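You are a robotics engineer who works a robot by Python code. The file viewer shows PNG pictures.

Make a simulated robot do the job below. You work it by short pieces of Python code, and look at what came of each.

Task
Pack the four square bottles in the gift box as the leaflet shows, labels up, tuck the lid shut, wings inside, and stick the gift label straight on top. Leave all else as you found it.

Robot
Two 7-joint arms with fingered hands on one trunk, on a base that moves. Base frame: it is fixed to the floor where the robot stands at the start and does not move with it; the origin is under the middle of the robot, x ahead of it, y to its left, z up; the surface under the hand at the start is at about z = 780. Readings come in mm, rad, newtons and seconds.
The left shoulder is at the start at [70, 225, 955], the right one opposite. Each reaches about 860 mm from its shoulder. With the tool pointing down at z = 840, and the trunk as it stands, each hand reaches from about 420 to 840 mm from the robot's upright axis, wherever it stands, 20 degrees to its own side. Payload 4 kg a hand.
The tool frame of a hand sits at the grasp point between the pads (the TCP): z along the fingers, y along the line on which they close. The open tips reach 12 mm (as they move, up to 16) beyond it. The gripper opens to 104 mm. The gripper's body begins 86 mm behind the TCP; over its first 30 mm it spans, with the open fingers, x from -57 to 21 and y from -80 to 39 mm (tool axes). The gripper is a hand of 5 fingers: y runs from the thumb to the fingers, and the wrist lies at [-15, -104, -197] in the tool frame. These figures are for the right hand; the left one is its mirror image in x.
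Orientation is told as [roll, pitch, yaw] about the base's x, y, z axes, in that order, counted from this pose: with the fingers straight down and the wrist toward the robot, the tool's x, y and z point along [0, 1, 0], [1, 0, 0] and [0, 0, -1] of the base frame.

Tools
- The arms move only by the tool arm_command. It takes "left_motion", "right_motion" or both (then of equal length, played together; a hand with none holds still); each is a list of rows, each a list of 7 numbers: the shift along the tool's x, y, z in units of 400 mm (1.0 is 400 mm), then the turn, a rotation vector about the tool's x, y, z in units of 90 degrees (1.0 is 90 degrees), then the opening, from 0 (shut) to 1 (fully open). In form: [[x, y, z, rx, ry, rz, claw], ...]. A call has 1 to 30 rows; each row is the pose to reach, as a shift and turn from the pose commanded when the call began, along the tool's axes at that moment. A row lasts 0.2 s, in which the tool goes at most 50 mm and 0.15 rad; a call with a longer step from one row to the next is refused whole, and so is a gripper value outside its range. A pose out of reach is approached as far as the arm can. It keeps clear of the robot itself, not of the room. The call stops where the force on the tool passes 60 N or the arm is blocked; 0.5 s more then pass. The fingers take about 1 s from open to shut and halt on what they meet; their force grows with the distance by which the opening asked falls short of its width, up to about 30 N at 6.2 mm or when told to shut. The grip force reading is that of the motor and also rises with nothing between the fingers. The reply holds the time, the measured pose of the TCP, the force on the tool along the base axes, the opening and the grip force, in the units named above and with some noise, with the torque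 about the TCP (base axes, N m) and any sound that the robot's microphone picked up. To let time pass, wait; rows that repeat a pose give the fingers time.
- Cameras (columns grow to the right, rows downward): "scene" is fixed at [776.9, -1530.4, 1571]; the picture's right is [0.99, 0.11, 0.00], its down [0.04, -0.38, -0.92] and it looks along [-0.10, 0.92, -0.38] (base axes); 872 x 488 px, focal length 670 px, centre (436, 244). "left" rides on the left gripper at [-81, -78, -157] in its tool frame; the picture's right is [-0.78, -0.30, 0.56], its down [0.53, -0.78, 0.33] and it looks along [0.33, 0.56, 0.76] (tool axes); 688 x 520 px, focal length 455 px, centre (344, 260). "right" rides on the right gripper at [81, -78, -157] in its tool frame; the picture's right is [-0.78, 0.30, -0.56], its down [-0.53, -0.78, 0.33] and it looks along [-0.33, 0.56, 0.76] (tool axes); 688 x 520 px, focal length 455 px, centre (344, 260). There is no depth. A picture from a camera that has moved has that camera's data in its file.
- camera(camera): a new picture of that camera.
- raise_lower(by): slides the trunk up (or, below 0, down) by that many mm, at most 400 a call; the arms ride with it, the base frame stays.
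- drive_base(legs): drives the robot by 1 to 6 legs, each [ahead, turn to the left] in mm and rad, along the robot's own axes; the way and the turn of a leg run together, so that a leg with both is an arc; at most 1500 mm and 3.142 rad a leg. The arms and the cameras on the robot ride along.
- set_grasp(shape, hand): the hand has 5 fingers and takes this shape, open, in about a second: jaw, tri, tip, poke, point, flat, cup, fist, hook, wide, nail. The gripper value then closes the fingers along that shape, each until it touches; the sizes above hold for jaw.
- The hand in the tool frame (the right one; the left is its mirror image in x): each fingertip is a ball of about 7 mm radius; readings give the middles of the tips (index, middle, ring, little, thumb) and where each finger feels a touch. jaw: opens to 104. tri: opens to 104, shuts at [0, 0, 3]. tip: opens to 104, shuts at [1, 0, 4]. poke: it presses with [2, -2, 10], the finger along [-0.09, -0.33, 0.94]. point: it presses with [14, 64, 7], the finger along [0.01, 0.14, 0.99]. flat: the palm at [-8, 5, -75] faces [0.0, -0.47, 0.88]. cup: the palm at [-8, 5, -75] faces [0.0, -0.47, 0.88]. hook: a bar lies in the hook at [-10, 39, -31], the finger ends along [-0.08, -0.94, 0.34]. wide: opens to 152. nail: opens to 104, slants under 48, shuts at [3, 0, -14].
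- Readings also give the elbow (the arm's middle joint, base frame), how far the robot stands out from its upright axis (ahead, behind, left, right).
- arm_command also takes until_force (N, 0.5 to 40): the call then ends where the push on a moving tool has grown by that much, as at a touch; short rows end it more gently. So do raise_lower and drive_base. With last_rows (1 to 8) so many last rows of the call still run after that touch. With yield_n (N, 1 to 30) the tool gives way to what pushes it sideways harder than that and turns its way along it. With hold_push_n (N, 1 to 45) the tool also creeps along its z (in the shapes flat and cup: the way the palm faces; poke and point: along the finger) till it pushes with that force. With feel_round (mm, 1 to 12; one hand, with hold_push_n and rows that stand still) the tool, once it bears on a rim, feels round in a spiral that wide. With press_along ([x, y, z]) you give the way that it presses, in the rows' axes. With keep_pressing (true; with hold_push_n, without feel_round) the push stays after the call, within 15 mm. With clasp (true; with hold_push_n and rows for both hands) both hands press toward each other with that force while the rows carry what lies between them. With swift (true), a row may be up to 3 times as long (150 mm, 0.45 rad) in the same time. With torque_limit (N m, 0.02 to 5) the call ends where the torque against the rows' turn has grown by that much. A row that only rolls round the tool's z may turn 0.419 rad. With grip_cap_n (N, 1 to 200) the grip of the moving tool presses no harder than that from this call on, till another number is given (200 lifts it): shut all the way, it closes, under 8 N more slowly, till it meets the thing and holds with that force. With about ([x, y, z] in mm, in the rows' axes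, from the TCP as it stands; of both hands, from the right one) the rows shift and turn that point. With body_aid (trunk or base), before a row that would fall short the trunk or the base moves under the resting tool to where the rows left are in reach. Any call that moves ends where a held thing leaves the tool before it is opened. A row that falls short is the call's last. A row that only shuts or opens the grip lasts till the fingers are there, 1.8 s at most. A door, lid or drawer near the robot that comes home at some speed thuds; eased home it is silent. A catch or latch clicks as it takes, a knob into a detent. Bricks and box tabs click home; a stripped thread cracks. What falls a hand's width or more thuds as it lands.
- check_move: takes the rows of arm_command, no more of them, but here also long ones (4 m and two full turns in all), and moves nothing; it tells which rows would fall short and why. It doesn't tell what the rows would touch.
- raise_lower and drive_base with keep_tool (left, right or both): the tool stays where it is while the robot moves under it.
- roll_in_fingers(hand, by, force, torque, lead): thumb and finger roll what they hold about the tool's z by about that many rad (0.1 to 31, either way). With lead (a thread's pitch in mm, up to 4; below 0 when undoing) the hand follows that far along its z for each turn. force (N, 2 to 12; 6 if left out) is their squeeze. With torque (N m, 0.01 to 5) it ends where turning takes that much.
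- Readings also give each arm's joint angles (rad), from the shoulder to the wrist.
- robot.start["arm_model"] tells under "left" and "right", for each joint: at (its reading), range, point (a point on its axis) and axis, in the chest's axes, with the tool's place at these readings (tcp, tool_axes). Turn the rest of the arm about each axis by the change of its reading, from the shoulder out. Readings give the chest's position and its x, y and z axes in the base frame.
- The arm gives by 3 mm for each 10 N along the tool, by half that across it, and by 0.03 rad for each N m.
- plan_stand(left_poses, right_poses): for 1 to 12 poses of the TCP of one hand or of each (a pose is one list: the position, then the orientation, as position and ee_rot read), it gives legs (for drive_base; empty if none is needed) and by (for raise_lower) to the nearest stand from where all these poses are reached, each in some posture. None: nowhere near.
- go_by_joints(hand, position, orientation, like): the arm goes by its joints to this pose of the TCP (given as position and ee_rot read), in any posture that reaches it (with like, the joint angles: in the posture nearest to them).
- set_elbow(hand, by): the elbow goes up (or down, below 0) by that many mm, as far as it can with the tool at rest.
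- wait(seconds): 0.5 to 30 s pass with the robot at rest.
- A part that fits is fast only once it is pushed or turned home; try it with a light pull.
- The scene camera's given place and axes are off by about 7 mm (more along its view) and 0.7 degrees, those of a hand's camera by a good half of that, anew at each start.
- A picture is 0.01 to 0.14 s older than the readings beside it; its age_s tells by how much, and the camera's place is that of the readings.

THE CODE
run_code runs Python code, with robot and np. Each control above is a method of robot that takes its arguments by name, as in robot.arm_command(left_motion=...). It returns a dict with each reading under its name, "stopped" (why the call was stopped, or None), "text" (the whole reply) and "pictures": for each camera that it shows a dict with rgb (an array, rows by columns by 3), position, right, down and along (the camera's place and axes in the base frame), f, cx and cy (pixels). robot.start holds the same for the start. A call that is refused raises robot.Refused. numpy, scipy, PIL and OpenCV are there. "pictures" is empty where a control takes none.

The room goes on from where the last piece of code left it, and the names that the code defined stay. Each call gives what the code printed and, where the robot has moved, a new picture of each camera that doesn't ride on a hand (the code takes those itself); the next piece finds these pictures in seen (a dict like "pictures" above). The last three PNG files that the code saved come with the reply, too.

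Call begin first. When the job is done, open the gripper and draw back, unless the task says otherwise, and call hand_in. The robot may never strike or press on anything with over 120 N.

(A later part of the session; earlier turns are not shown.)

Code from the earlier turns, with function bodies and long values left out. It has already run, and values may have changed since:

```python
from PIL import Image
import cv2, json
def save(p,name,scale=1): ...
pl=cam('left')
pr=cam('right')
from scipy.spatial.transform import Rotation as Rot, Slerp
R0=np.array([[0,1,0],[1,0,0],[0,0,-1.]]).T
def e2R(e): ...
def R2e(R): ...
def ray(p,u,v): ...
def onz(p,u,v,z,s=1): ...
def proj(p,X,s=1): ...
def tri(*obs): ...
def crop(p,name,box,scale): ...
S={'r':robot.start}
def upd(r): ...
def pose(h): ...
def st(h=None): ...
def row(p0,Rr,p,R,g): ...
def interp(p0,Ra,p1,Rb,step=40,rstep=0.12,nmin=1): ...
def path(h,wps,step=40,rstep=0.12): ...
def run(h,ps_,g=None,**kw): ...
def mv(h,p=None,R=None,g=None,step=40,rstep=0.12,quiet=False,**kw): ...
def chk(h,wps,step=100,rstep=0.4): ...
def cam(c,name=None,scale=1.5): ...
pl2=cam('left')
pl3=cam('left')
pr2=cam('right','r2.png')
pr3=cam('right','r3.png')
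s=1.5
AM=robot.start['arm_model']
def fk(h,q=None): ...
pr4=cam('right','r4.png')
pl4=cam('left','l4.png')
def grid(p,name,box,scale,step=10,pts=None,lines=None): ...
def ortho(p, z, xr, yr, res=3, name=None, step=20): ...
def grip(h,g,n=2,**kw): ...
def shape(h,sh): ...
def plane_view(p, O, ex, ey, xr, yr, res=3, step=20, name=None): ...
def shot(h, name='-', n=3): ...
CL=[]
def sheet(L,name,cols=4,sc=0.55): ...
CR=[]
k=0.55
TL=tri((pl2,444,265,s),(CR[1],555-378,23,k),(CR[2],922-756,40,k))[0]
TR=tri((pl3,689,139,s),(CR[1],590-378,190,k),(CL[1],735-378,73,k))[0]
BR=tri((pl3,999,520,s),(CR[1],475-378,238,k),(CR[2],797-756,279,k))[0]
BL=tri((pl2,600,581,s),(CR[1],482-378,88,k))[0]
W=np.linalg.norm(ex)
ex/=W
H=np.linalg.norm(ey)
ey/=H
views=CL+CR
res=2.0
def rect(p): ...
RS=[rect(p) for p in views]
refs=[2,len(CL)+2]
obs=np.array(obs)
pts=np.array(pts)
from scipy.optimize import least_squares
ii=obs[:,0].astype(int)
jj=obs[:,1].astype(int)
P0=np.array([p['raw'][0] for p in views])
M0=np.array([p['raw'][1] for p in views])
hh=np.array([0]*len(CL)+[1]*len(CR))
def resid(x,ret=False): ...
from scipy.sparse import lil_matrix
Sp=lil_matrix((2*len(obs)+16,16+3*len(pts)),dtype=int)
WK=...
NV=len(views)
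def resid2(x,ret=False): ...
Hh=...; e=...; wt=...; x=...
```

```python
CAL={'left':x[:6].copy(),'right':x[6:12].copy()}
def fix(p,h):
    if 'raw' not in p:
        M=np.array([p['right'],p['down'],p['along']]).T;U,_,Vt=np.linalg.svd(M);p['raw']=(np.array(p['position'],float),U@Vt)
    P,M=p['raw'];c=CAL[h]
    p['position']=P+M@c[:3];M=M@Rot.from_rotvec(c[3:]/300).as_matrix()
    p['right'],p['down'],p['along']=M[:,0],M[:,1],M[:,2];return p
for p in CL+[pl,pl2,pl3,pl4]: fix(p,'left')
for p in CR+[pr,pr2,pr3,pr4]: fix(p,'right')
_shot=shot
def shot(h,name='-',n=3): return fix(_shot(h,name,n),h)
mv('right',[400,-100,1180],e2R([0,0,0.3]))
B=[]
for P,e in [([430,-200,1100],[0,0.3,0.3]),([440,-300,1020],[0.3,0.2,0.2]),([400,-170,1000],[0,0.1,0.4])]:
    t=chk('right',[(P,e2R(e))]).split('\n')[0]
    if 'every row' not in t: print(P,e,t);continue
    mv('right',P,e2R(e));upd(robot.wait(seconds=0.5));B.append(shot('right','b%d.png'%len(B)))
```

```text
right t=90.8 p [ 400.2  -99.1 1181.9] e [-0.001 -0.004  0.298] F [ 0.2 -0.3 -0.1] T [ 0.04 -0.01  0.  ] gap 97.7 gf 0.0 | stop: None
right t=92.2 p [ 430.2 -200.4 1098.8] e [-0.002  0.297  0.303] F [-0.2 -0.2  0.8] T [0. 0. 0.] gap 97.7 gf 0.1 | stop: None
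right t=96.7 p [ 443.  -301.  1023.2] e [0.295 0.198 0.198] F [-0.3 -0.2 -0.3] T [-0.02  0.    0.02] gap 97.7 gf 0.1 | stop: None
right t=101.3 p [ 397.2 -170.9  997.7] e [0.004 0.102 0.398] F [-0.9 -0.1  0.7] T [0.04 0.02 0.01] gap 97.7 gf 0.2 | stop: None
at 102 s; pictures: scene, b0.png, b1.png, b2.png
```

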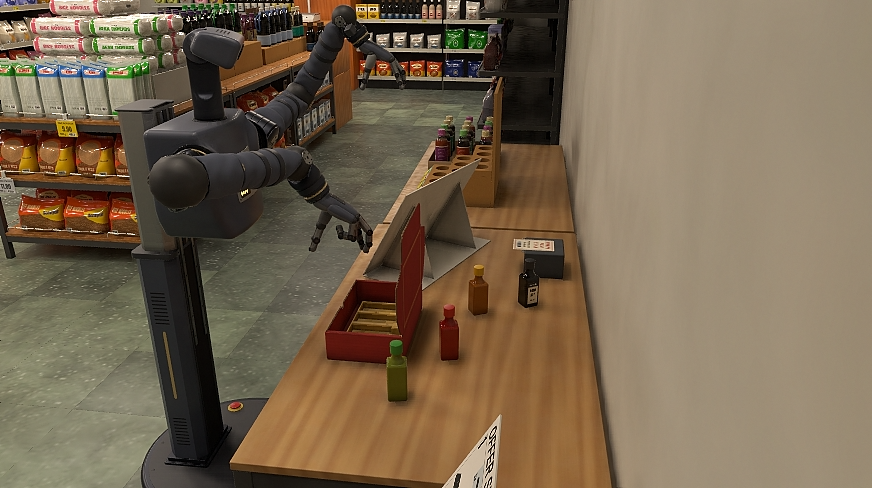

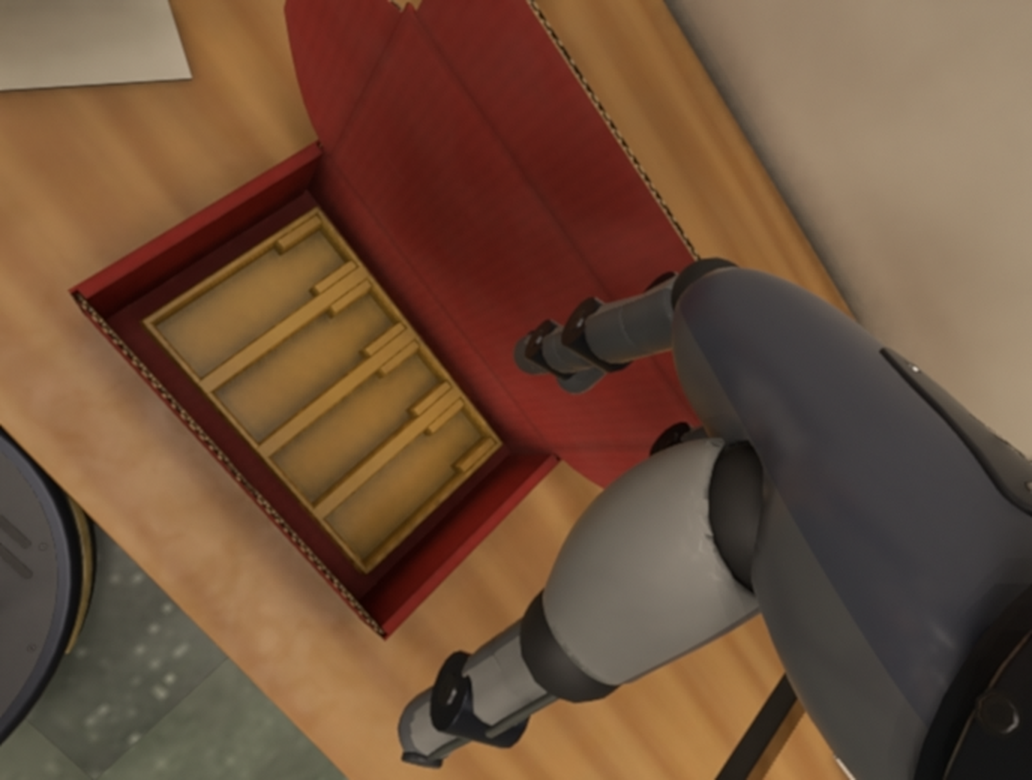

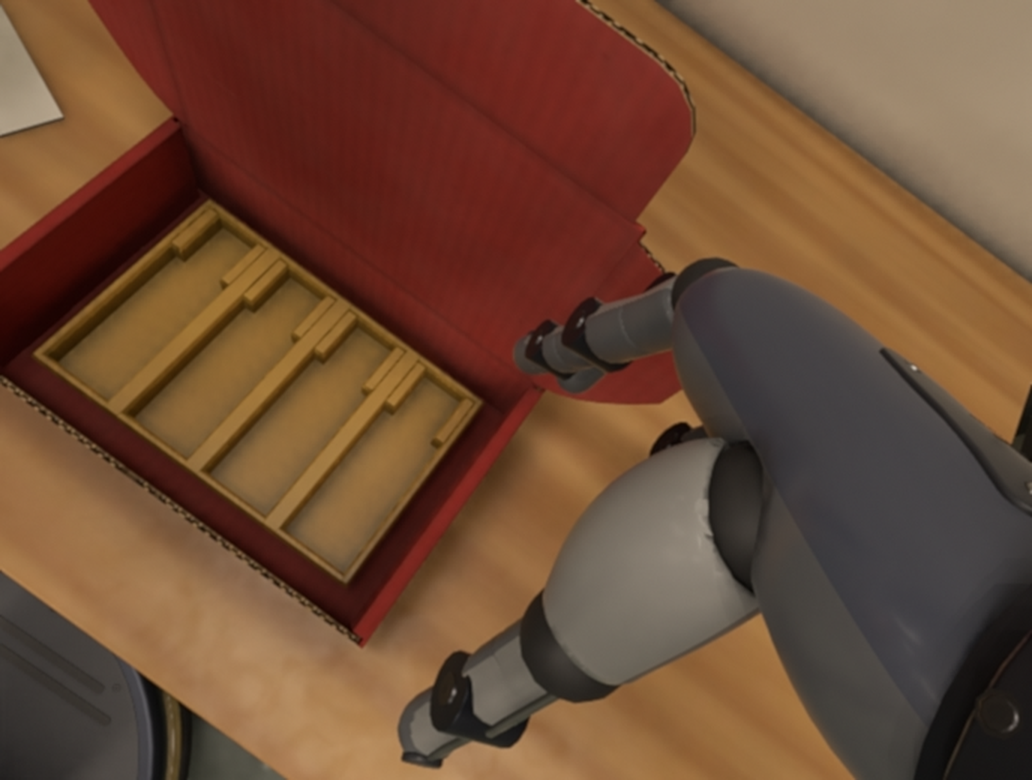

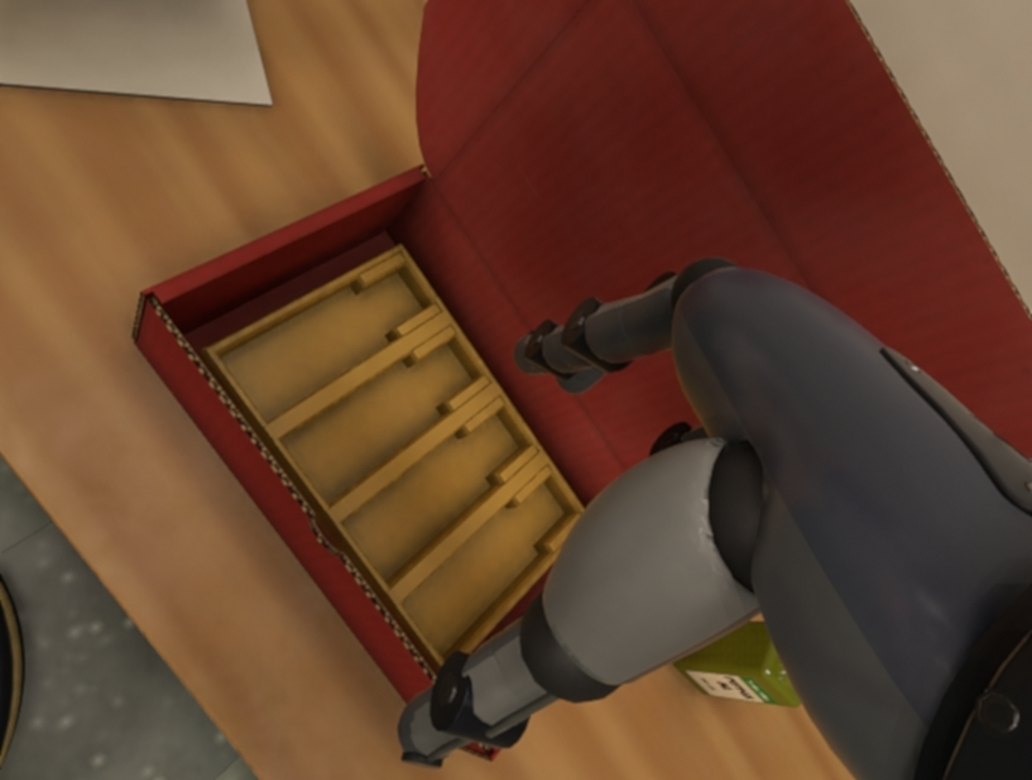

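```python
b0,b1,b2=B
print('trayBL',tri((b0,317,207,s),(b1,210,198,s),(b2,402,244,s),(pr2,115,264,s),(pr,325,420,s)))
print('trayFL',tri((b0,141,321,s),(b1,34,354,s),(b2,205,349,s),(pr,206,612,s)))
print('trayFR',tri((b0,366,574,s),(b1,347,584,s),(pr2,299,609,s)))
print('trayBR',tri((b0,503,443,s),(b1,484,402,s),(pr2,388,439,s)))
print('rimBL',tri((b0,317,141,s),(b1,173,116,s),(b2,422,165,s),(pr2,93,187,s)))
print('rimFL',tri((b0,71,291,s),(b2,141,293,s),(pr,137,630,s)))
print('rimFR',tri((b0,385,640,s),(b1,363,647,s),(pr2,342,657,s)))
print('rimBR',tri((b0,558,459,s),(b1,545,391,s),(pr2,448,428,s)))
print('floorBL',tri((b0,307,190,s),(b1,199,188,s),(b2,386,232,s),(pr2,97,253,s)))
print('easel foot',tri((b0,192,79,s),(b1,63,118,s),(b2,272,105,s),(pr,148,337,s)))
print('lidTR',tri((b1,646,231,s),(pr3,268,108,s)))
print('lidTL',tri((b0,410,4,s),(pr,474,238,s)))
a=ortho(b0,802,(385,590),(-315,-20),3.5,'c1.png',10);b=ortho(b1,802,(385,590),(-315,-20),3.5,'c2.png',10);c=ortho(b0,847,(385,590),(-315,-20),3.5,'c3.png',10)
```

```text
trayBL (array([554.236, -59.049, 804.212]), [1.7, 1.4, 0.6, 0.4, 1.4])
trayFL (array([417.767, -54.657, 801.769]), [1.4, 1.1, 0.5, 1.1])
trayFR (array([ 413.108, -272.835,  798.364]), [0.5, 0.6, 0.8])
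trayBR (array([ 553.075, -276.963,  794.741]), [0.2, 0.5, 0.3])
rimBL (array([566.925, -32.284, 848.192]), [1.2, 0.8, 0.9, 0.7])
rimFL (array([395.765, -26.712, 843.814]), [2.1, 2.1, 4.2])
rimFR (array([ 390.875, -298.284,  843.894]), [0.2, 0.3, 0.5])
rimBR (array([ 564.17 , -303.129,  838.153]), [1.3, 0.5, 0.9])
floorBL (array([562.05 , -42.553, 787.912]), [1.1, 1.4, 1.9, 0.6])
easel foot (array([550.947,  59.121, 781.494]), [1.1, 0.8, 0.4, 0.7])
lidTR (array([ 555.382, -290.026, 1018.781]), [0.6, 0.6])
lidTL (array([ 564.49,  -45.35, 1016.53]), [0.2, 0.2])
at 102 s; pictures: c1.png, c2.png, c3.png
```

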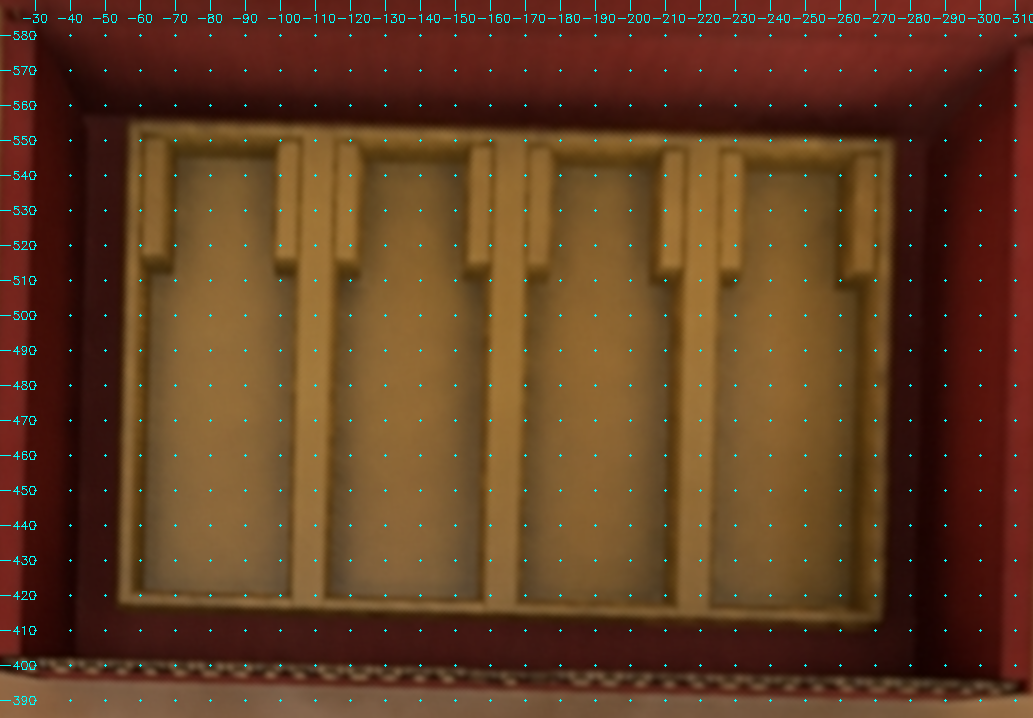

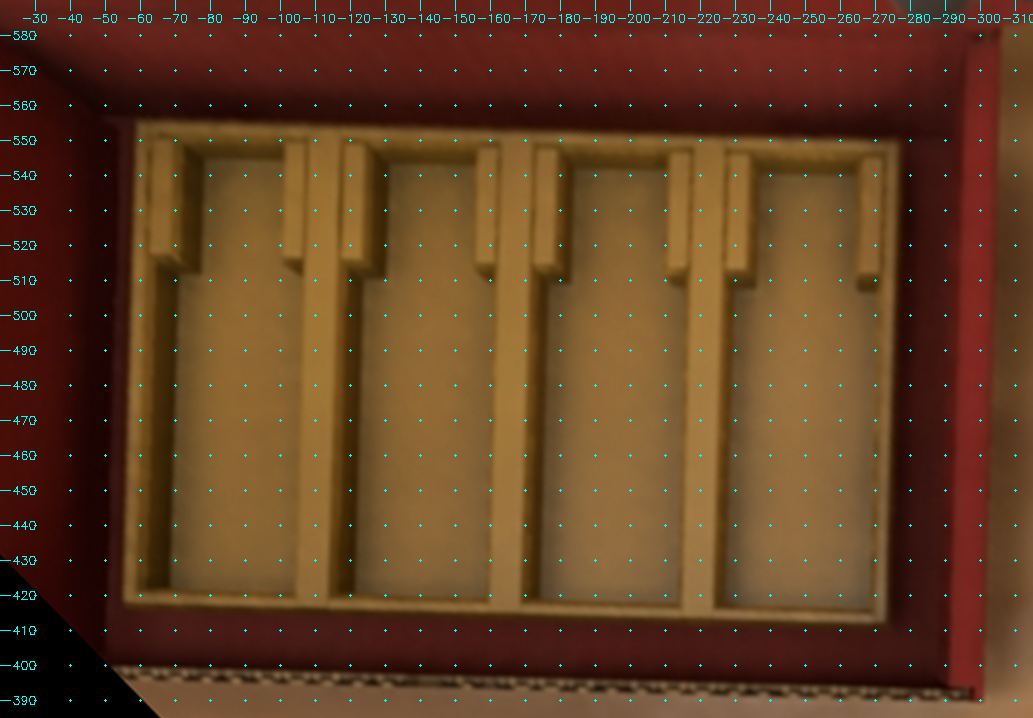

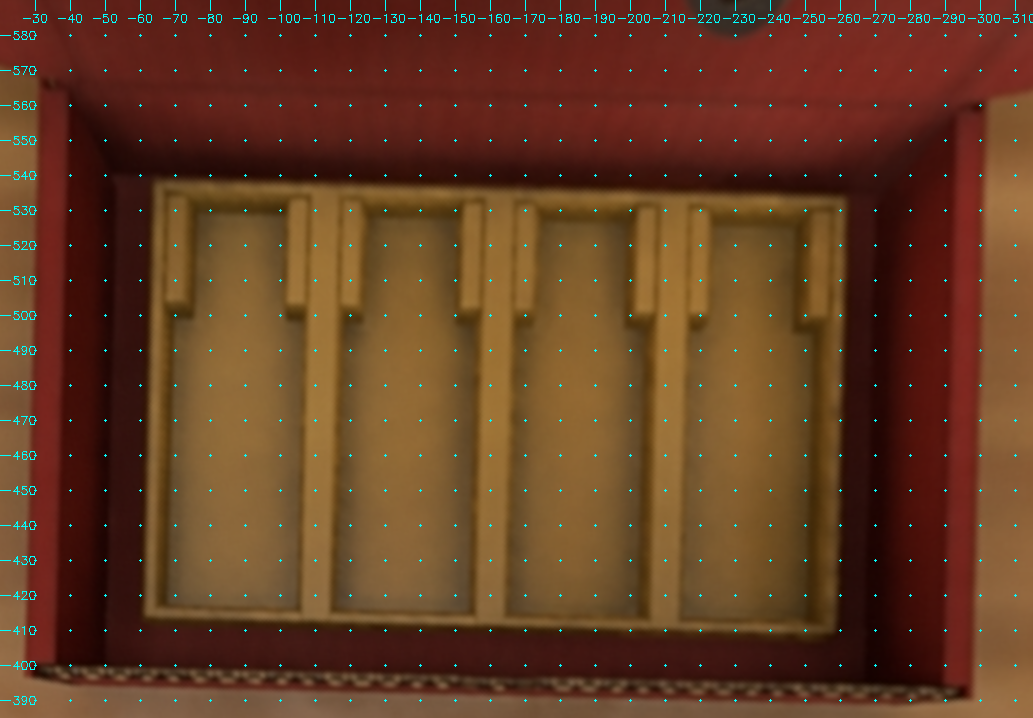

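```python
w=[([330,-400,1000],e2R([0,0,0.3])),([240,-520,900],e2R([0,-0.2,0.8]))]
print(chk('right',w))
run('right',path('right',w));st('right')
pu=shot('right','c1.png')
print(S['r']['stands out'])
```

```text
every row is in reach
right fingertips at the last pose, as now bent (base frame): [[273.0, -474.0, 908.0], [288.0, -483.0, 909.0], [246.0, -549.0, 954.0], [253.0, -558.0, 961.0], [200.0, -561.0, 887.0]]
right t=106.6 p [ 239.2 -518.   901.9] e [-0.003 -0.2    0.807] F [ 0.6  0.1 -0.5] T [0.01 0.04 0.01] gap 97.7 gf 0.0 | stop: None
[455.0, 270.0, 611.0, 694.0]
at 107 s; pictures: scene, c1.png
```

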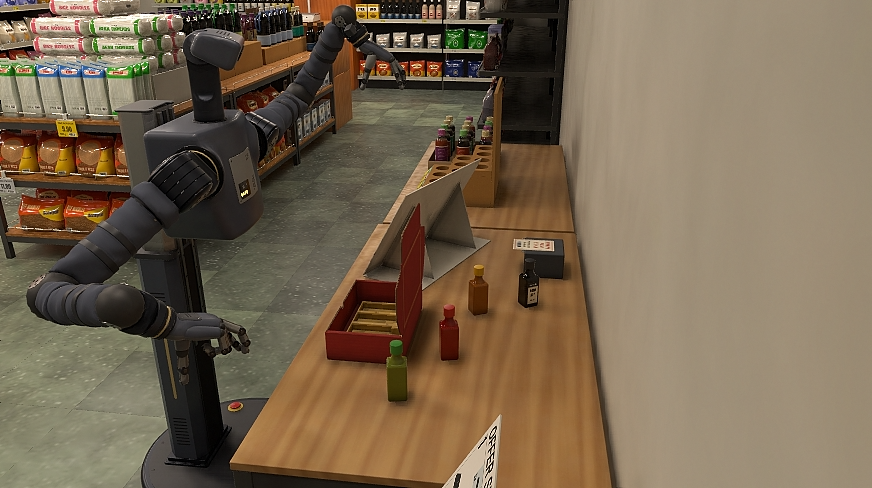

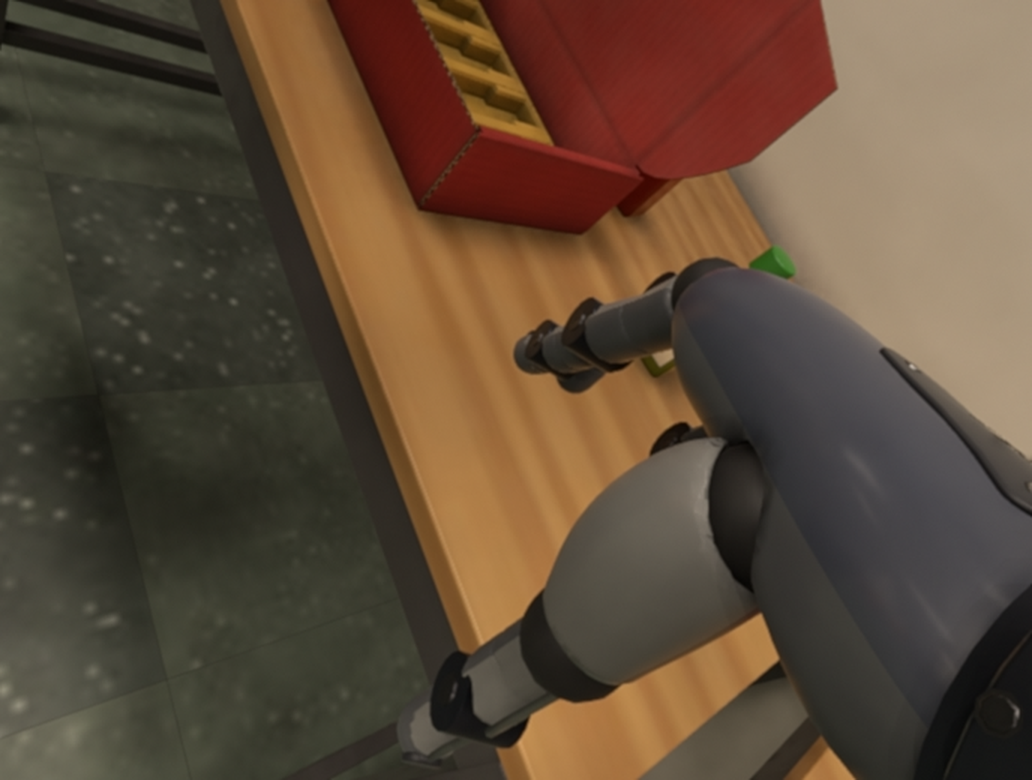

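```python
from scipy.spatial import cKDTree
def quad(a,b,c,d,st_=6):
    a,b,c,d=map(lambda v:np.array(v,float),(a,b,c,d))
    n=max(2,int(np.linalg.norm(b-a)/st_));m=max(2,int(np.linalg.norm(d-a)/st_))
    u,v=np.meshgrid(np.linspace(0,1,n),np.linspace(0,1,m));u=u.reshape(-1,1);v=v.reshape(-1,1)
    return (1-u)*(1-v)*a+u*(1-v)*b+u*v*c+(1-u)*v*d
def bottle_pts(x,y):
    o=[]
    for z in np.arange(780,906,5):
        r_=24 if z<870 else 13
        o+=[[x+r_*np.cos(a),y+r_*np.sin(a),z] for a in np.arange(0,6.28,0.4)]
    return np.array(o+[[x,y,905]])
OB={}
def setob(n,P): OB[n]=cKDTree(P)
setob('lid',np.vstack([quad([566,-44,845],[560,-290,845],[556,-288,1075],[563,-48,1075]),quad([566,-44,860],[568,18,880],[566,18,1005],[564,-44,1012]),quad([560,-290,860],[560,-352,880],[556,-352,1005],[556,-290,1012])]))
setob('walls',np.vstack([quad([397,-35,780],[566,-39,780],[566,-39,845],[397,-35,845],3),quad([391,-290,780],[560,-294,780],[560,-294,845],[391,-290,845],3),quad([398,-28,780],[392,-298,780],[392,-298,845],[398,-28,845],3),quad([397,-28,780],[566,-32,780],[566,-32,845],[397,-28,845]),quad([391,-298,780],[560,-302,780],[560,-302,845],[391,-298,845])]))
setob('easel',np.vstack([quad(TL,TR,BR,BL),quad(BR,[551,59,781],[720,435,781],BL)]))
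setob('table',np.vstack([quad([330,-640,780],[970,-640,780],[985,540,780],[345,540,780],8),quad([330,-640,780],[345,540,780],[345,540,710],[330,-640,710],8)]))
setob('wall',quad([975,-700,780],[990,600,780],[990,600,1500],[975,-700,1500],15))
for n,xy in dict(red=(655,-258),green=(570,-416),amber=(706,-35),black=(830,18)).items(): setob(n,bottle_pts(*xy))
def hand_sph(h,g):
    a=g/2;L=[]
    for x_ in (8.5,-8.5): L+=[(x_,a+7,4,7),(x_,min(a+19,62),-8,8),(x_,min(a+27,62),-34,9),(x_,min(a+20,48),-58,9)]
    L+=[(x_,31,-80,10) for x_ in (10,-10,-30,-46)]+[(-30,20,-38,9),(-42,15,-45,9),(-30,-3,-42,9)]
    L+=[(0,-a-7,3,7),(0,-a-16,-16,8),(4,-max(40,a*0.5+30),-50,11),(8,-32,-80,16),(-5,0,-98,22),(-38,5,-92,18),(-15,-35,-115,30),(-15,-62,-142,38),(-15,-104,-197,42),(81,-78,-157,18),(50,-78,-157,10)]
    L=np.array(L,float)
    if h=='left': L[:,0]*=-1
    return L
def ik(h,p,R,q0):
    q=np.array(q0,float);rg=np.array(AM[h]['range'])
    def f(q):
        _,t,Rt=fk(h,q);return np.r_[t-p,Rot.from_matrix(Rt@R.T).as_rotvec()*300,(q-q0)*3]
    so=least_squares(f,np.clip(q,rg[:,0]+1e-4,rg[:,1]-1e-4),bounds=(rg[:,0],rg[:,1]),max_nfev=30)
    return so.x,np.linalg.norm(so.fun[:6])
def arm_sph(h,q):
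    pts,_,_=fk(h,q);L=[]
    for a,b,r_ in ((pts[1],pts[3],55),(pts[3],pts[5],48)):
        L+=[[*(a+(b-a)*t),r_] for t in np.linspace(0,1,12)]
    return np.array(L)
def clear(h,wps=None,g=None,skip=(),lim=40,arm=True):
    g=S['r'][h+'_finger_gap'] if g is None else g
    Hs=hand_sph(h,g);q=np.array(S['r'][h+'_joint angles']);out={};err=0
    for i,(p,R) in enumerate(path(h,wps,30,0.12) if wps else [pose(h)]):
        sp={'hand':np.c_[p+Hs[:,:3]@R.T,Hs[:,3]]}
        if arm:
            if wps: q,e_=ik(h,p,R,q);err=max(err,e_)
            sp['arm']=arm_sph(h,q)
        for part,A in sp.items():
            for n,T in OB.items():
                if n in skip: continue
                d=T.query(A[:,:3])[0]-A[:,3];k_=d.argmin()
                if d[k_]<lim and d[k_]<out.get((part,n),(1e9,))[0]: out[(part,n)]=(round(float(d[k_]),1),'wp',i,'sph',int(k_))
    print('clear:',out,'ikerr %.1f'%err, 'elbow',fk(h,q)[0][3].round(),'q',q.round(2))
def go(h,wps,g=None,skip=(),force=False,**kw):
    t=chk(h,wps).split('\n')[0]
    if 'every row' not in t and not force: print('NOT MOVED:',t);return None
    r=run(h,path(h,wps,kw.pop('step',40),kw.pop('rstep',0.12)),g,**kw);st(h);clear(h,skip=skip);return r
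w=[([300,-480,1050],e2R([0,0,0.6])),([400,-450,1180],e2R([0,0,0.6]))]
clear('right',w);go('right',w)
r=upd(robot.drive_base(legs=[[150,0]]));st();print(r['robot x, y, heading'],r['chest position'])
```

```text
clear: {} ikerr 0.0 elbow [  91. -555. 1173.] q [ 2.32  1.55 -1.6   1.72  1.94 -1.67 -0.28]
right t=111.2 p [ 401.7 -451.9 1178.5] e [ 0.001 -0.002  0.599] F [ 1.2  0.4 -0.4] T [0.03 0.03 0.02] gap 97.7 gf 0.1 | stop: None
clear: {} ikerr 0.0 elbow [  90. -555. 1173.] q [ 2.25  1.55 -1.54  1.72  1.94 -1.66 -0.29]
left t=113.0 p [ 535.6  480.6 1249.6] e [ 0.001 -0.001  0.201] F [-0.3  1.2 -1.3] T [-0.03  0.01  0.03] gap 103.5 gf 0.0 | stop: None
right t=113.0 p [ 557.7 -450.2 1177.6] e [0.001 0.    0.599] F [ 0.7 -0.4  0.3] T [0.01 0.02 0.  ] gap 97.7 gf 0.0 | stop: None
[151.0, 2.0, 0.005] [153.8, 0.5, 1156.2]
at 113 s; pictures: scene
```

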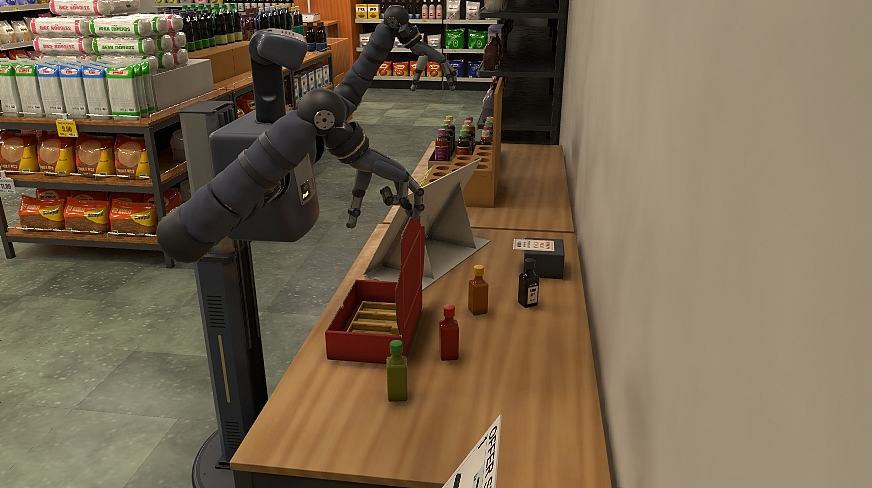

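```python
w=[([620,-440,1100],e2R([0.2,0,1.3]))]
clear('right',w);go('right',w)
upd(robot.wait(seconds=0.5));q1=shot('right','c1.png')
w=[([680,-380,1020],e2R([0.2,0,1.7]))]
clear('right',w);go('right',w)
upd(robot.wait(seconds=0.5));q2=shot('right','c2.png')
```

```text
clear: {} ikerr 0.0 elbow [ 347. -528. 1203.] q [ 1.95  1.22 -1.68  1.2   2.29 -1.8  -1.08]
right t=117.5 p [ 618.1 -442.9 1101.4] e [ 0.195 -0.003  1.299] F [ 1.  -0.8  0. ] T [-0.01 -0.03  0.  ] gap 97.7 gf 0.0 | stop: None
clear: {} ikerr 0.0 elbow [ 344. -527. 1200.] q [ 1.94  1.23 -1.64  1.2   2.28 -1.81 -1.07]
clear: {} ikerr 0.0 elbow [ 437. -472. 1187.] q [ 1.73  0.91 -1.67  0.96  2.29 -1.84 -1.47]
right t=120.8 p [ 679.7 -379.1 1017.7] e [ 0.2   -0.003  1.699] F [0.1 0.1 0.7] T [-0.03 -0.01  0.01] gap 97.7 gf 0.1 | stop: None
clear: {} ikerr 0.0 elbow [ 437. -472. 1191.] q [ 1.77  0.91 -1.75  0.97  2.34 -1.82 -1.48]
at 121 s; pictures: scene, c1.png, c2.png
```

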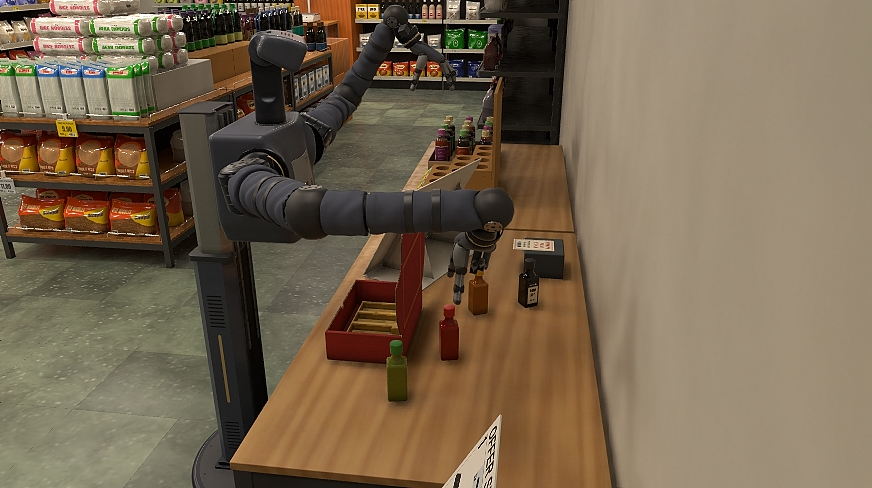

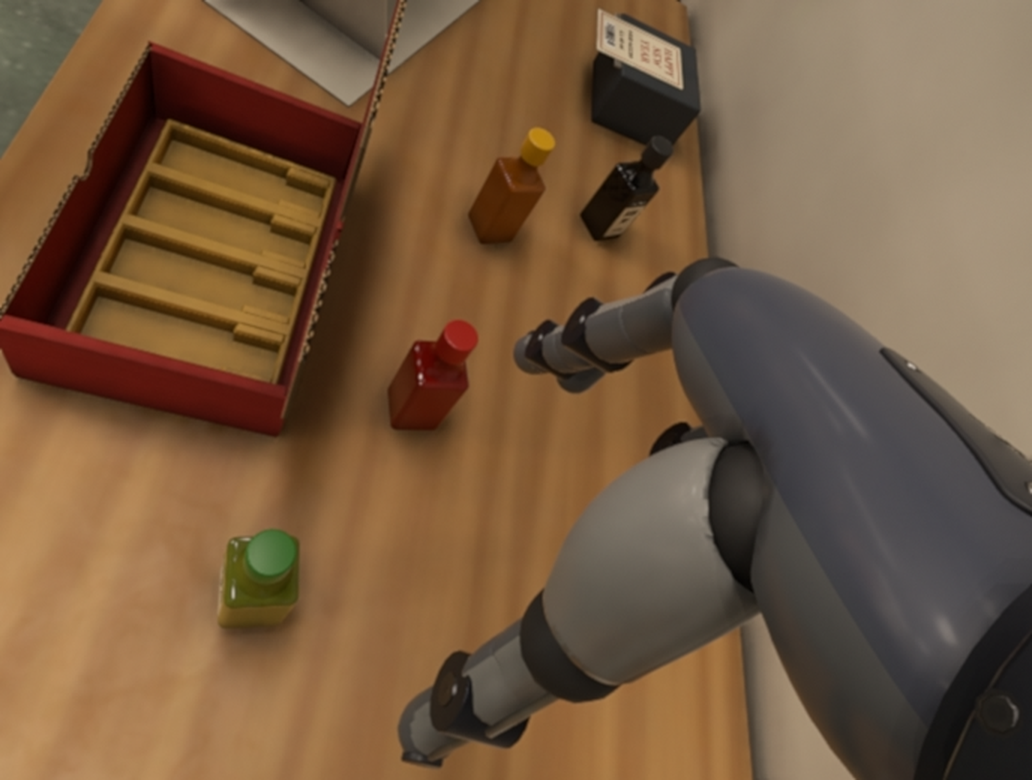

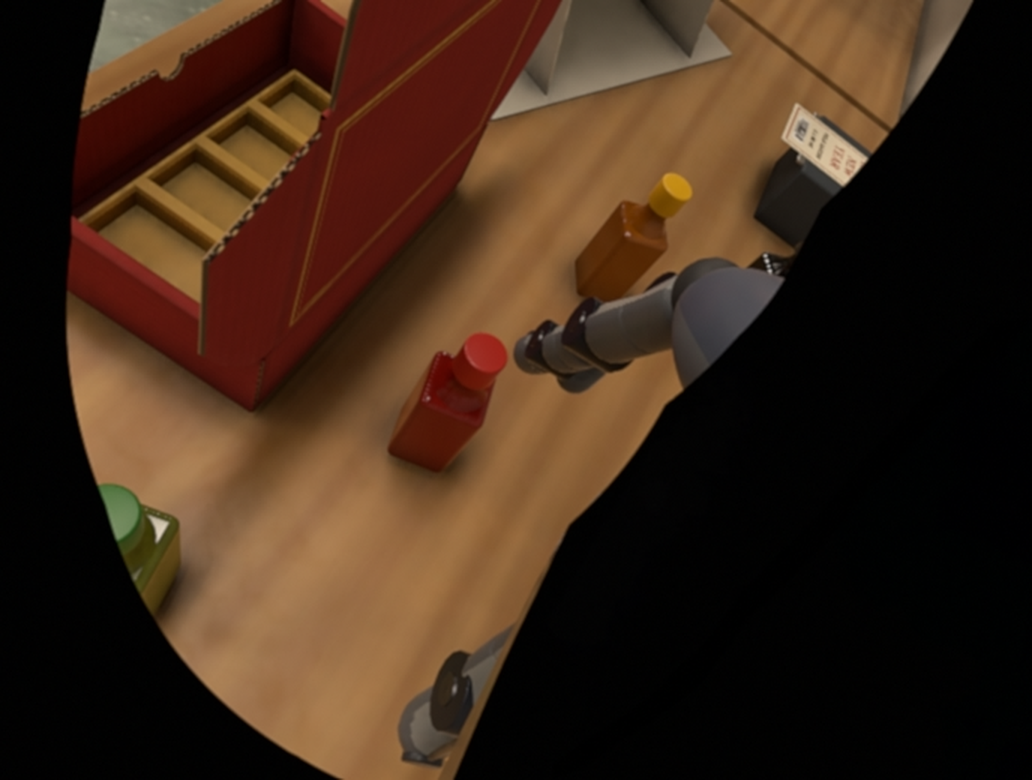

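```python
print('trayFL old (417.8,-54.7)',onz(q1,168,119,801,s),onz(q2,295,68,801,s),tri((q1,168,119,s),(q2,295,68,s),(b0,141,321,s),(b2,205,349,s)))
print('rimFL',tri((q1,149,42,s),(b0,71,291,s),(b2,141,293,s)))
print('red cap',tri((q1,461,336,s),(q2,485,353,s)),onz(q1,461,336,905,s),onz(q2,485,353,905,s))
print('green cap',tri((q1,271,552,s),(pr3,395,374,s)))
print('amber cap',tri((q1,541,139,s),(q2,676,187,s),(pl4,806,241,s),(pr,446,173,s)))
print('black cap',tri((q1,661,146,s),(pl4,637,276,s),(pr,445,25,s),(pr4,571,118,s)))
def bottle_lines(c,yaw,w=38,hb=86,ht=125,rc=12):
    Rz=Rot.from_euler('z',yaw).as_matrix();c=np.array([c[0],c[1],ZT])
    L=[];cs=[np.array([a*w/2,b*w/2,0]) for a,b in((1,1),(1,-1),(-1,-1),(-1,1))]
    for i in range(4):
        A=c+Rz@cs[i];B_=c+Rz@cs[(i+1)%4];u=np.array([0,0,hb])
        L+=[(A,B_),(A+u,B_+u),(A,A+u)]
    an=np.linspace(0,2*np.pi,17)
    L+=[(c+[rc*np.cos(a),rc*np.sin(a),ht],c+[rc*np.cos(b),rc*np.sin(b),ht]) for a,b in zip(an,an[1:])]
    return L
ZT=780
def bview(ps_,c,yaw,name,half=55,scale=4.5,**kw):
    ims=[]
    for p in ps_:
        u,v=proj(p,[c[0],c[1],ZT+62]).astype(int);box=(u-half,v-half,u+half,v+half)
        ims.append(np.vstack([grid(p,None,box,scale,0),grid(p,None,box,scale,0,lines=bottle_lines(c,yaw,**kw))]))
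    Image.fromarray(np.hstack(ims)).save(name)
bview([q1,q2,pl4],(656,-258),np.radians(12),'c1.png')
```

```text
trayFL old (417.8,-54.7) [413.381 -53.044 801.   ] [414.133 -51.673 801.   ] (array([416.038, -54.786, 804.252]), [2.1, 0.3, 1.5, 0.9])
rimFL (array([395.903, -29.281, 850.654]), [1.9, 1.7, 0.4])
red cap (array([ 653.656, -253.225,  902.905]), [0.1, 0.1]) [ 653.095 -254.537  905.   ] [ 653.545 -254.886  905.   ]
green cap (array([ 564.889, -415.764,  906.296]), [0.1, 0.1])
amber cap (array([706.092, -35.075, 903.36 ]), [1.1, 1.0, 0.6, 1.5])
black cap (array([830.777,  19.481, 904.245]), [2.1, 1.2, 1.5, 0.9])
at 121 s; pictures: c1.png
```

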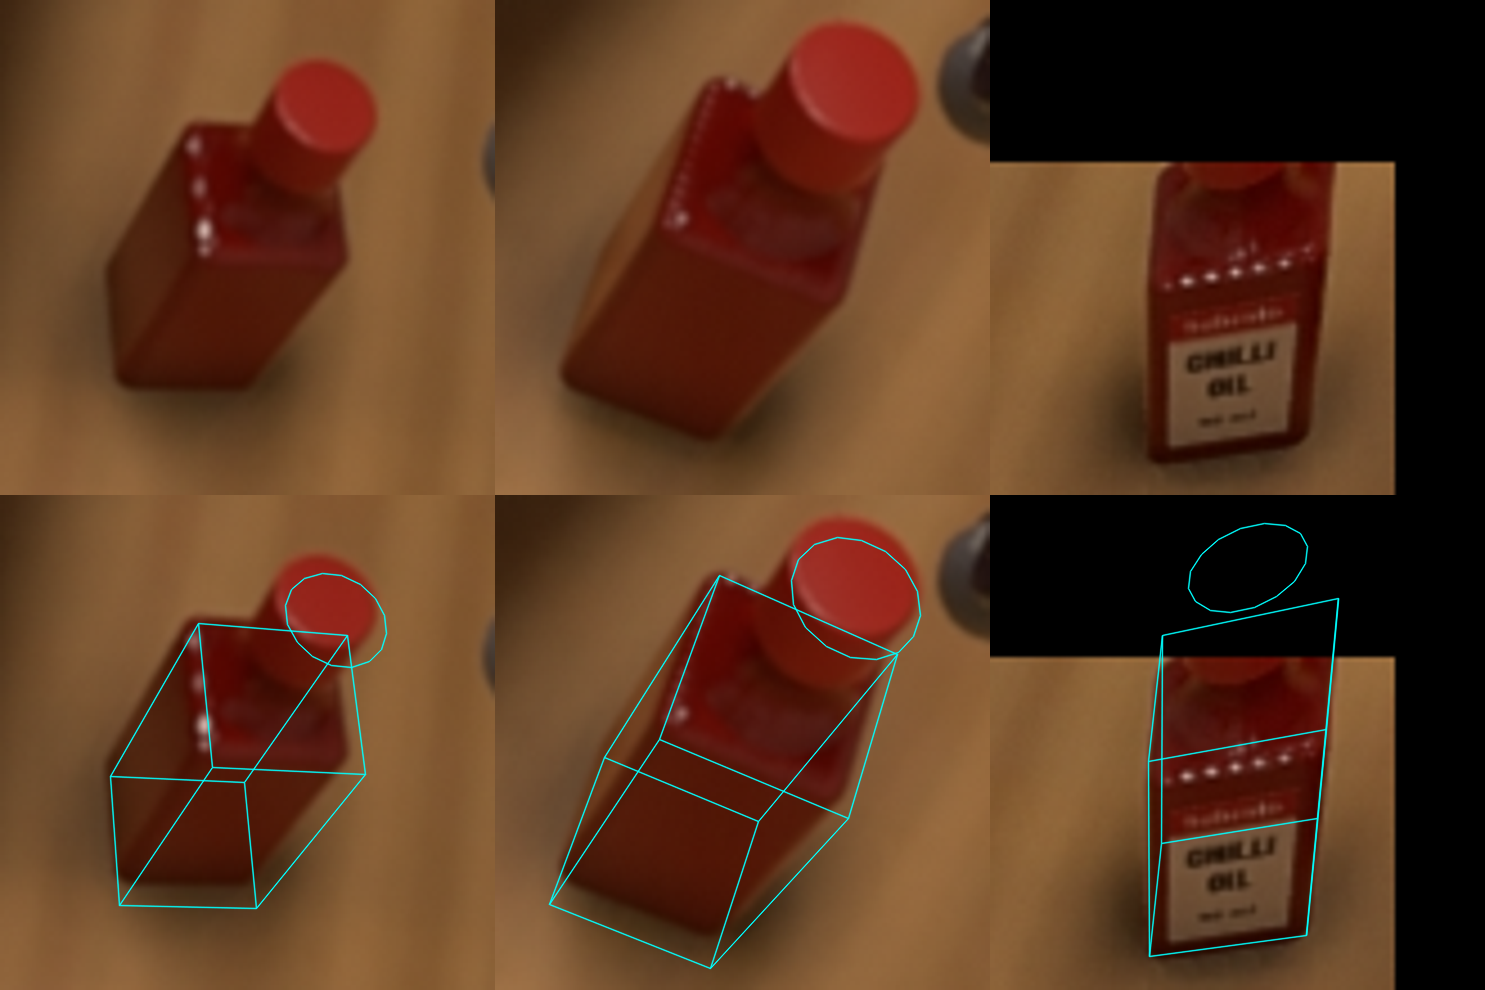

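```python
def Rx(a): return Rot.from_euler('x',a,degrees=True).as_matrix()
def Ry(a): return Rot.from_euler('y',a,degrees=True).as_matrix()
def Rz(a): return Rot.from_euler('z',a,degrees=True).as_matrix()
def Rdown(yaw): return Rz(yaw)@R0
def Rside(h,head=0): return Rz(head)@Ry(-90)@Rdown(90 if h=='right' else -90)
setob('red',bottle_pts(654,-254));setob('green',bottle_pts(565,-416))
w=[([654,-254,960],Rdown(112)),([654,-254,897],Rdown(112))]
print(chk('right',w));clear('right',w,g=50,skip=['red'])
w2=w+[([654,-254,930],Rdown(112)),([690,-400,940],Rdown(112)),([660,-510,940],Rdown(112)),([430,-490,930],Rdown(112)),([430,-490,897],Rdown(112))]
print(chk('right',w2));clear('right',w2,g=24,skip=['red'])
w3=[([600,-480,1020],Rdown(90)),([400,-490,1000],Rdown(90)),([340,-490,900],Rside('right')),([415,-490,830],Rside('right'))]
print(chk('right',w3));clear('right',w3,g=50)
w4=w3+[([400,-450,950],Rside('right')),([440,-300,950],Rdown(90)),([468,-83,900],Rdown(90)),([468,-83,822],Rx(10)@Rdown(90))]
print(chk('right',w4));clear('right',w4,g=36)
```

```text
every row is in reach
right fingertips at the last pose, as now bent (base frame): [[626.0, -205.0, 894.0], [640.0, -195.0, 894.0], [680.0, -250.0, 953.0], [690.0, -247.0, 960.0], [677.0, -309.0, 896.0]]
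clear: {} ikerr 0.0 elbow [ 432. -479. 1149.] q [ 1.57  0.94 -1.75  1.46  2.25 -1.35 -1.57]
every row is in reach
right fingertips at the last pose, as now bent (base frame): [[402.0, -442.0, 895.0], [416.0, -431.0, 895.0], [456.0, -486.0, 954.0], [467.0, -483.0, 961.0], [453.0, -545.0, 897.0]]
clear: {} ikerr 0.0 elbow [ 178. -552. 1144.] q [ 1.64  1.77 -1.81  1.73  2.12 -1.68 -2.  ]
right hand would fall short: row 8, 9, 10, 11 (row 8: joint 2, 7 at its end (1 is at the shoulder); short by 9.0 mm and 0.105 rad; another posture of the arm reaches the last pose; with body_aid the robot looks for a place from which the rows are in reach)
right fingertips at the last pose, as now bent (base frame): [[419.0, -435.0, 824.0], [419.0, -431.0, 841.0], [360.0, -497.0, 857.0], [353.0, -498.0, 868.0], [417.0, -550.0, 832.0]]
clear: {('hand', 'table'): (26.3, 'wp', 29, 'sph', 18)} ikerr 95.1 elbow [  52. -418.  944.] q [ 2.41  2.57 -2.19  1.58  2.35 -1.48 -3.  ]
right hand would fall short: row 8, 9, 10, 11, 12, 13, 14 (row 8: joint 2, 7 at its end (1 is at the shoulder); short by 9.0 mm and 0.105 rad; another posture of the arm reaches the last pose; with body_aid the robot looks for a place from which the rows are in reach)
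right fingertips at the last pose, as now bent (base frame): [[459.0, -28.0, 828.0], [476.0, -24.0, 829.0], [493.0, -99.0, 875.0], [504.0, -101.0, 882.0], [468.0, -141.0, 810.0]]
clear: {('hand', 'table'): (26.3, 'wp', 29, 'sph', 18), ('arm', 'lid'): (27.8, 'wp', 57, 'sph', 23), ('hand', 'lid'): (33.8, 'wp', 57, 'sph', 23), ('hand', 'walls'): (3.1, 'wp', 59, 'sph', 5)} ikerr 95.1 elbow [ 331. -491.  990.] q [ 0.54  0.99 -0.99  2.28  1.39 -0.91 -0.59]
at 125 s; pictures: scene
```

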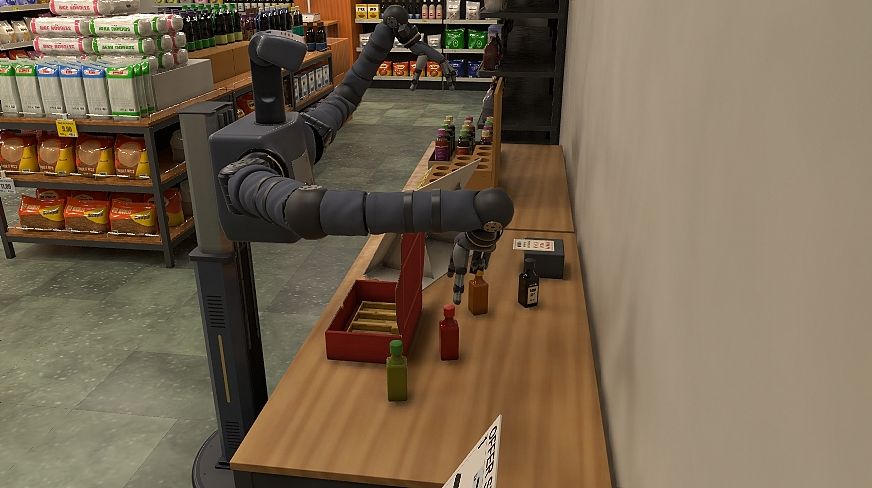

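```python
def fkc(h,q,pc,hd=0):
    m=AM[h];Rc=Rz(hd);R_=np.eye(3);t=np.zeros(3);pts=[];ax=[]
    for i in range(7):
        a=np.array(m['axis'][i]);a=a/np.linalg.norm(a);p=np.array(m['point'][i])
        pts.append(R_@p+t);ax.append(R_@a)
        Ri=cv2.Rodrigues(a*(q[i]-m['at'][i]))[0];t=t+R_@(p-Ri@p);R_=R_@Ri
    tcp=R_@np.array(m['tcp'])+t
    return np.array(pts)@Rc.T+pc,np.array(ax)@Rc.T,Rc@tcp+pc,Rc@R_@np.array(m['tool_axes']).T
def ik2(h,p,R,q0,pc,hd=0,it=25,ns=0.15):
    rg=np.array(AM[h]['range']);mid=rg.mean(1);hw=(rg[:,1]-rg[:,0])/2;q=np.array(q0,float)
    for k_ in range(it):
        pts,ax,t,Rt=fkc(h,q,pc,hd)
        e=np.r_[(p-t)/300,cv2.Rodrigues(R@Rt.T)[0].ravel()]
        J=np.vstack([np.cross(ax,t-pts).T/300,ax.T])
        Ji=J.T@np.linalg.inv(J@J.T+1e-3*np.eye(6))
        z=-((q-mid)/hw)**5*(ns if k_<it-5 else 0)
        dq=Ji@e+(np.eye(7)-Ji@J)@z
        q=np.clip(q+dq*min(1,0.3/(np.abs(dq).max()+1e-9)),rg[:,0],rg[:,1])
    return q,np.linalg.norm(e)*300,np.min(np.minimum(q-rg[:,0],rg[:,1]-q))
def simpath(h,wps,q0,pc,hd=0):
    q=q0;out=[];p,R=wps[0];p=np.array(p,float)
    q,e,mg=ik2(h,p,R,q,pc,hd,60);out.append((q,e,mg))
    for P,Q in wps[1:]:
        E=0;M=9
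        for a,b in interp(p,R,np.array(P,float),Q,60,0.25):
            q,e,mg=ik2(h,a,b,q,pc,hd,12);E=max(E,e);M=min(M,mg)
        out.append((q,E,M));p,R=np.array(P,float),Q
    return out
q0=np.array(S['r']['right_joint angles'])
for cx in (150,50,-50,-150):
  for cz in (850,950,1100):
    for hd in (0,-20,-35):
        o=simpath('right',[([420,-450,1000],Rdown(90)),([415,-450,830],Rside('right',hd))],q0,np.array([cx,0,cz]))
        q,e,mg=o[-1];print(cx,cz,hd,'err %.0f marg %.2f'%(e,mg),q.round(2),fkc('right',q,np.array([cx,0,cz]))[0][3].round())
```

```text
150 850 0 err 71 marg 0.00 [ 2.54  2.57 -1.57  2.19  2.41 -1.41 -2.29] [  69. -422.  631.]
150 850 -20 err 93 marg 0.00 [ 2.61  2.57 -1.49  2.46  2.12 -1.26 -2.06] [  84. -421.  621.]
150 850 -35 err 79 marg 0.00 [ 2.63  2.57 -1.46  2.51  1.81 -1.13 -1.79] [  89. -421.  619.]
150 950 0 err 85 marg 0.00 [ 2.24  2.57 -1.85  2.15  2.5  -1.3  -2.82] [  14. -421.  781.]
150 950 -20 err 200 marg 0.00 [ 2.15  2.57 -1.87  2.43  2.37 -0.97 -2.83] [   0. -421.  800.]
150 950 -35 err 185 marg 0.00 [ 2.07  2.57 -1.98  2.51  2.14 -0.56 -2.7 ] [ -11. -420.  816.]
150 1100 0 err 96 marg 0.00 [ 2.28  2.57 -2.19  1.9   2.37 -1.34 -3.  ] [  25. -418.  916.]
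150 1100 -20 err 155 marg 0.00 [ 2.11  2.57 -2.3   2.15  2.38 -0.9  -3.  ] [  -4. -417.  951.]
150 1100 -35 err 209 marg 0.00 [ 2.04  2.57 -2.42  2.31  2.31 -0.61 -3.  ] [ -14. -416.  966.]
50 850 0 err 17 marg 0.00 [ 2.46  2.4  -1.85  2.14  2.35 -1.08 -2.4 ] [ -20. -462.  667.]
50 850 -20 err 14 marg 0.00 [ 2.28  2.49 -1.79  2.41  1.99 -0.67 -2.1 ] [ -68. -440.  683.]
50 850 -35 err 53 marg 0.00 [ 2.06  2.48 -1.77  2.51  1.18 -0.4  -1.31] [ -96. -444.  730.]
50 950 0 err 0 marg 0.00 [ 2.47  2.57 -2.06  2.08  2.32 -1.12 -2.7 ] [ -40. -420.  736.]
50 950 -20 err 28 marg 0.00 [ 2.21  2.57 -2.1   2.34  2.19 -0.56 -2.64] [ -89. -419.  783.]
50 950 -35 err 9 marg 0.00 [ 2.02  2.56 -2.19  2.51  0.97 -0.1  -1.47] [-117. -419.  824.]
50 1100 0 err 42 marg 0.00 [ 2.51  2.57 -2.35  1.82  2.28 -1.19 -3.  ] [ -27. -417.  874.]
50 1100 -20 err 74 marg 0.00 [ 2.35  2.57 -2.44  2.07  2.27 -0.68 -3.  ] [ -61. -416.  899.]
50 1100 -35 err 78 marg 0.00 [ 2.05  2.47 -2.57  2.2   0.94  0.35 -1.76] [ -96. -438.  968.]
-50 850 0 err 8 marg 0.00 [ 2.4   2.08 -2.07  1.98  2.47 -0.77 -2.59] [ -71. -522.  736.]
-50 850 -20 err 2 marg 0.00 [ 2.02  2.08 -1.87  2.26  1.89 -0.23 -1.98] [-108. -522.  782.]
-50 850 -35 err 0 marg 0.01 [ 2.04  2.03 -1.92  2.42  0.37 -0.43 -0.49] [ -92. -529.  786.]
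-50 950 0 err 0 marg 0.18 [ 2.59  2.28 -2.35  1.93  2.36 -0.86 -2.77] [ -75. -485.  769.]
-50 950 -20 err 0 marg 0.20 [ 2.37  2.28 -2.35  2.2   1.99 -0.29 -2.43] [-113. -485.  795.]
-50 950 -35 err 0 marg 0.12 [ 2.31  2.2  -2.44  2.35 -0.04 -0.3  -0.43] [-106. -499.  815.]
-50 1100 0 err 11 marg 0.00 [ 2.81  2.57 -2.53  1.66  2.16 -1.11 -3.  ] [ -53. -414.  839.]
-50 1100 -20 err 46 marg 0.00 [ 2.63  2.57 -2.57  1.92  2.13 -0.54 -3.  ] [ -98. -414.  856.]
-50 1100 -35 err 130 marg 0.00 [ 2.51  2.57 -2.57  2.09 -0.21  0.02 -0.7 ] [-127. -414.  872.]
-150 850 0 err 44 marg 0.00 [ 2.06  1.68 -2.03  1.74  2.86 -0.58 -3.  ] [ -93. -555.  833.]
-150 850 -20 err 41 marg 0.00 [ 1.42  1.72 -1.45  2.02  1.74  0.04 -1.73] [-108. -554.  857.]
-150 850 -35 err 33 marg 0.00 [ 1.63  1.65 -1.64  2.16 -0.03 -0.47  0.02] [ -87. -556.  848.]
-150 950 0 err 102 marg 0.00 [ 2.49  1.75 -2.57  1.71  2.86 -0.57 -3.  ] [ -95. -552.  902.]
-150 950 -20 err 100 marg 0.00 [ 2.67  1.98 -2.57  1.99  2.   -0.1  -2.36] [-120. -532.  835.]
-150 950 -35 err 0 marg 0.16 [ 1.45  1.59 -1.81  2.1  -0.7  -0.58  0.59] [ -69. -555.  944.]
-150 1100 0 err 17 marg 0.00 [ 0.02  0.57  0.43  1.42  2.03 -1.1  -3.  ] [ -58. -411.  828.]
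-150 1100 -20 err 30 marg 0.00 [-0.16  0.55  0.33  1.7   1.94 -0.52 -2.89] [-107. -404.  824.]
-150 1100 -35 err 0 marg 0.44 [ 0.66  1.36 -1.38  1.83 -1.17 -0.8   0.94] [ -23. -544. 1032.]
at 125 s; pictures: none, as the robot has not moved
```

```python
def settle(h,p,R,tol=0.8,n=2,**kw):
    for i in range(n):
        P,Q=pose(h)
        if np.linalg.norm(P-p)<tol and np.linalg.norm(Rot.from_matrix(Q.T@R).as_rotvec())<0.005: break
        run(h,[(np.array(p,float),R)]*2,**kw)
go('right',[([654,-254,950],Rdown(112))],g=52/104,skip=['red'])
p=shot('right','c1.png')
print(S['r']['right_fingertips'])
```

```text
right t=128.7 p [ 654.4 -254.4  952.3] e [0.    0.005 1.953] F [-0.8  0.  -0.2] T [-0.01 -0.02  0.01] gap 47.4 gf 0.0 | stop: None
clear: {} ikerr 0.0 elbow [ 428. -483. 1167.] q [ 1.62  0.96 -1.66  1.48  2.24 -1.44 -1.49]
[[9.0, 32.1, 4.0], [-8.2, 31.6, 2.7], [-25.3, -7.6, -56.7], [-36.5, -9.1, -62.3], [-0.5, -28.8, 3.0]]
at 129 s; pictures: scene, c1.png
```

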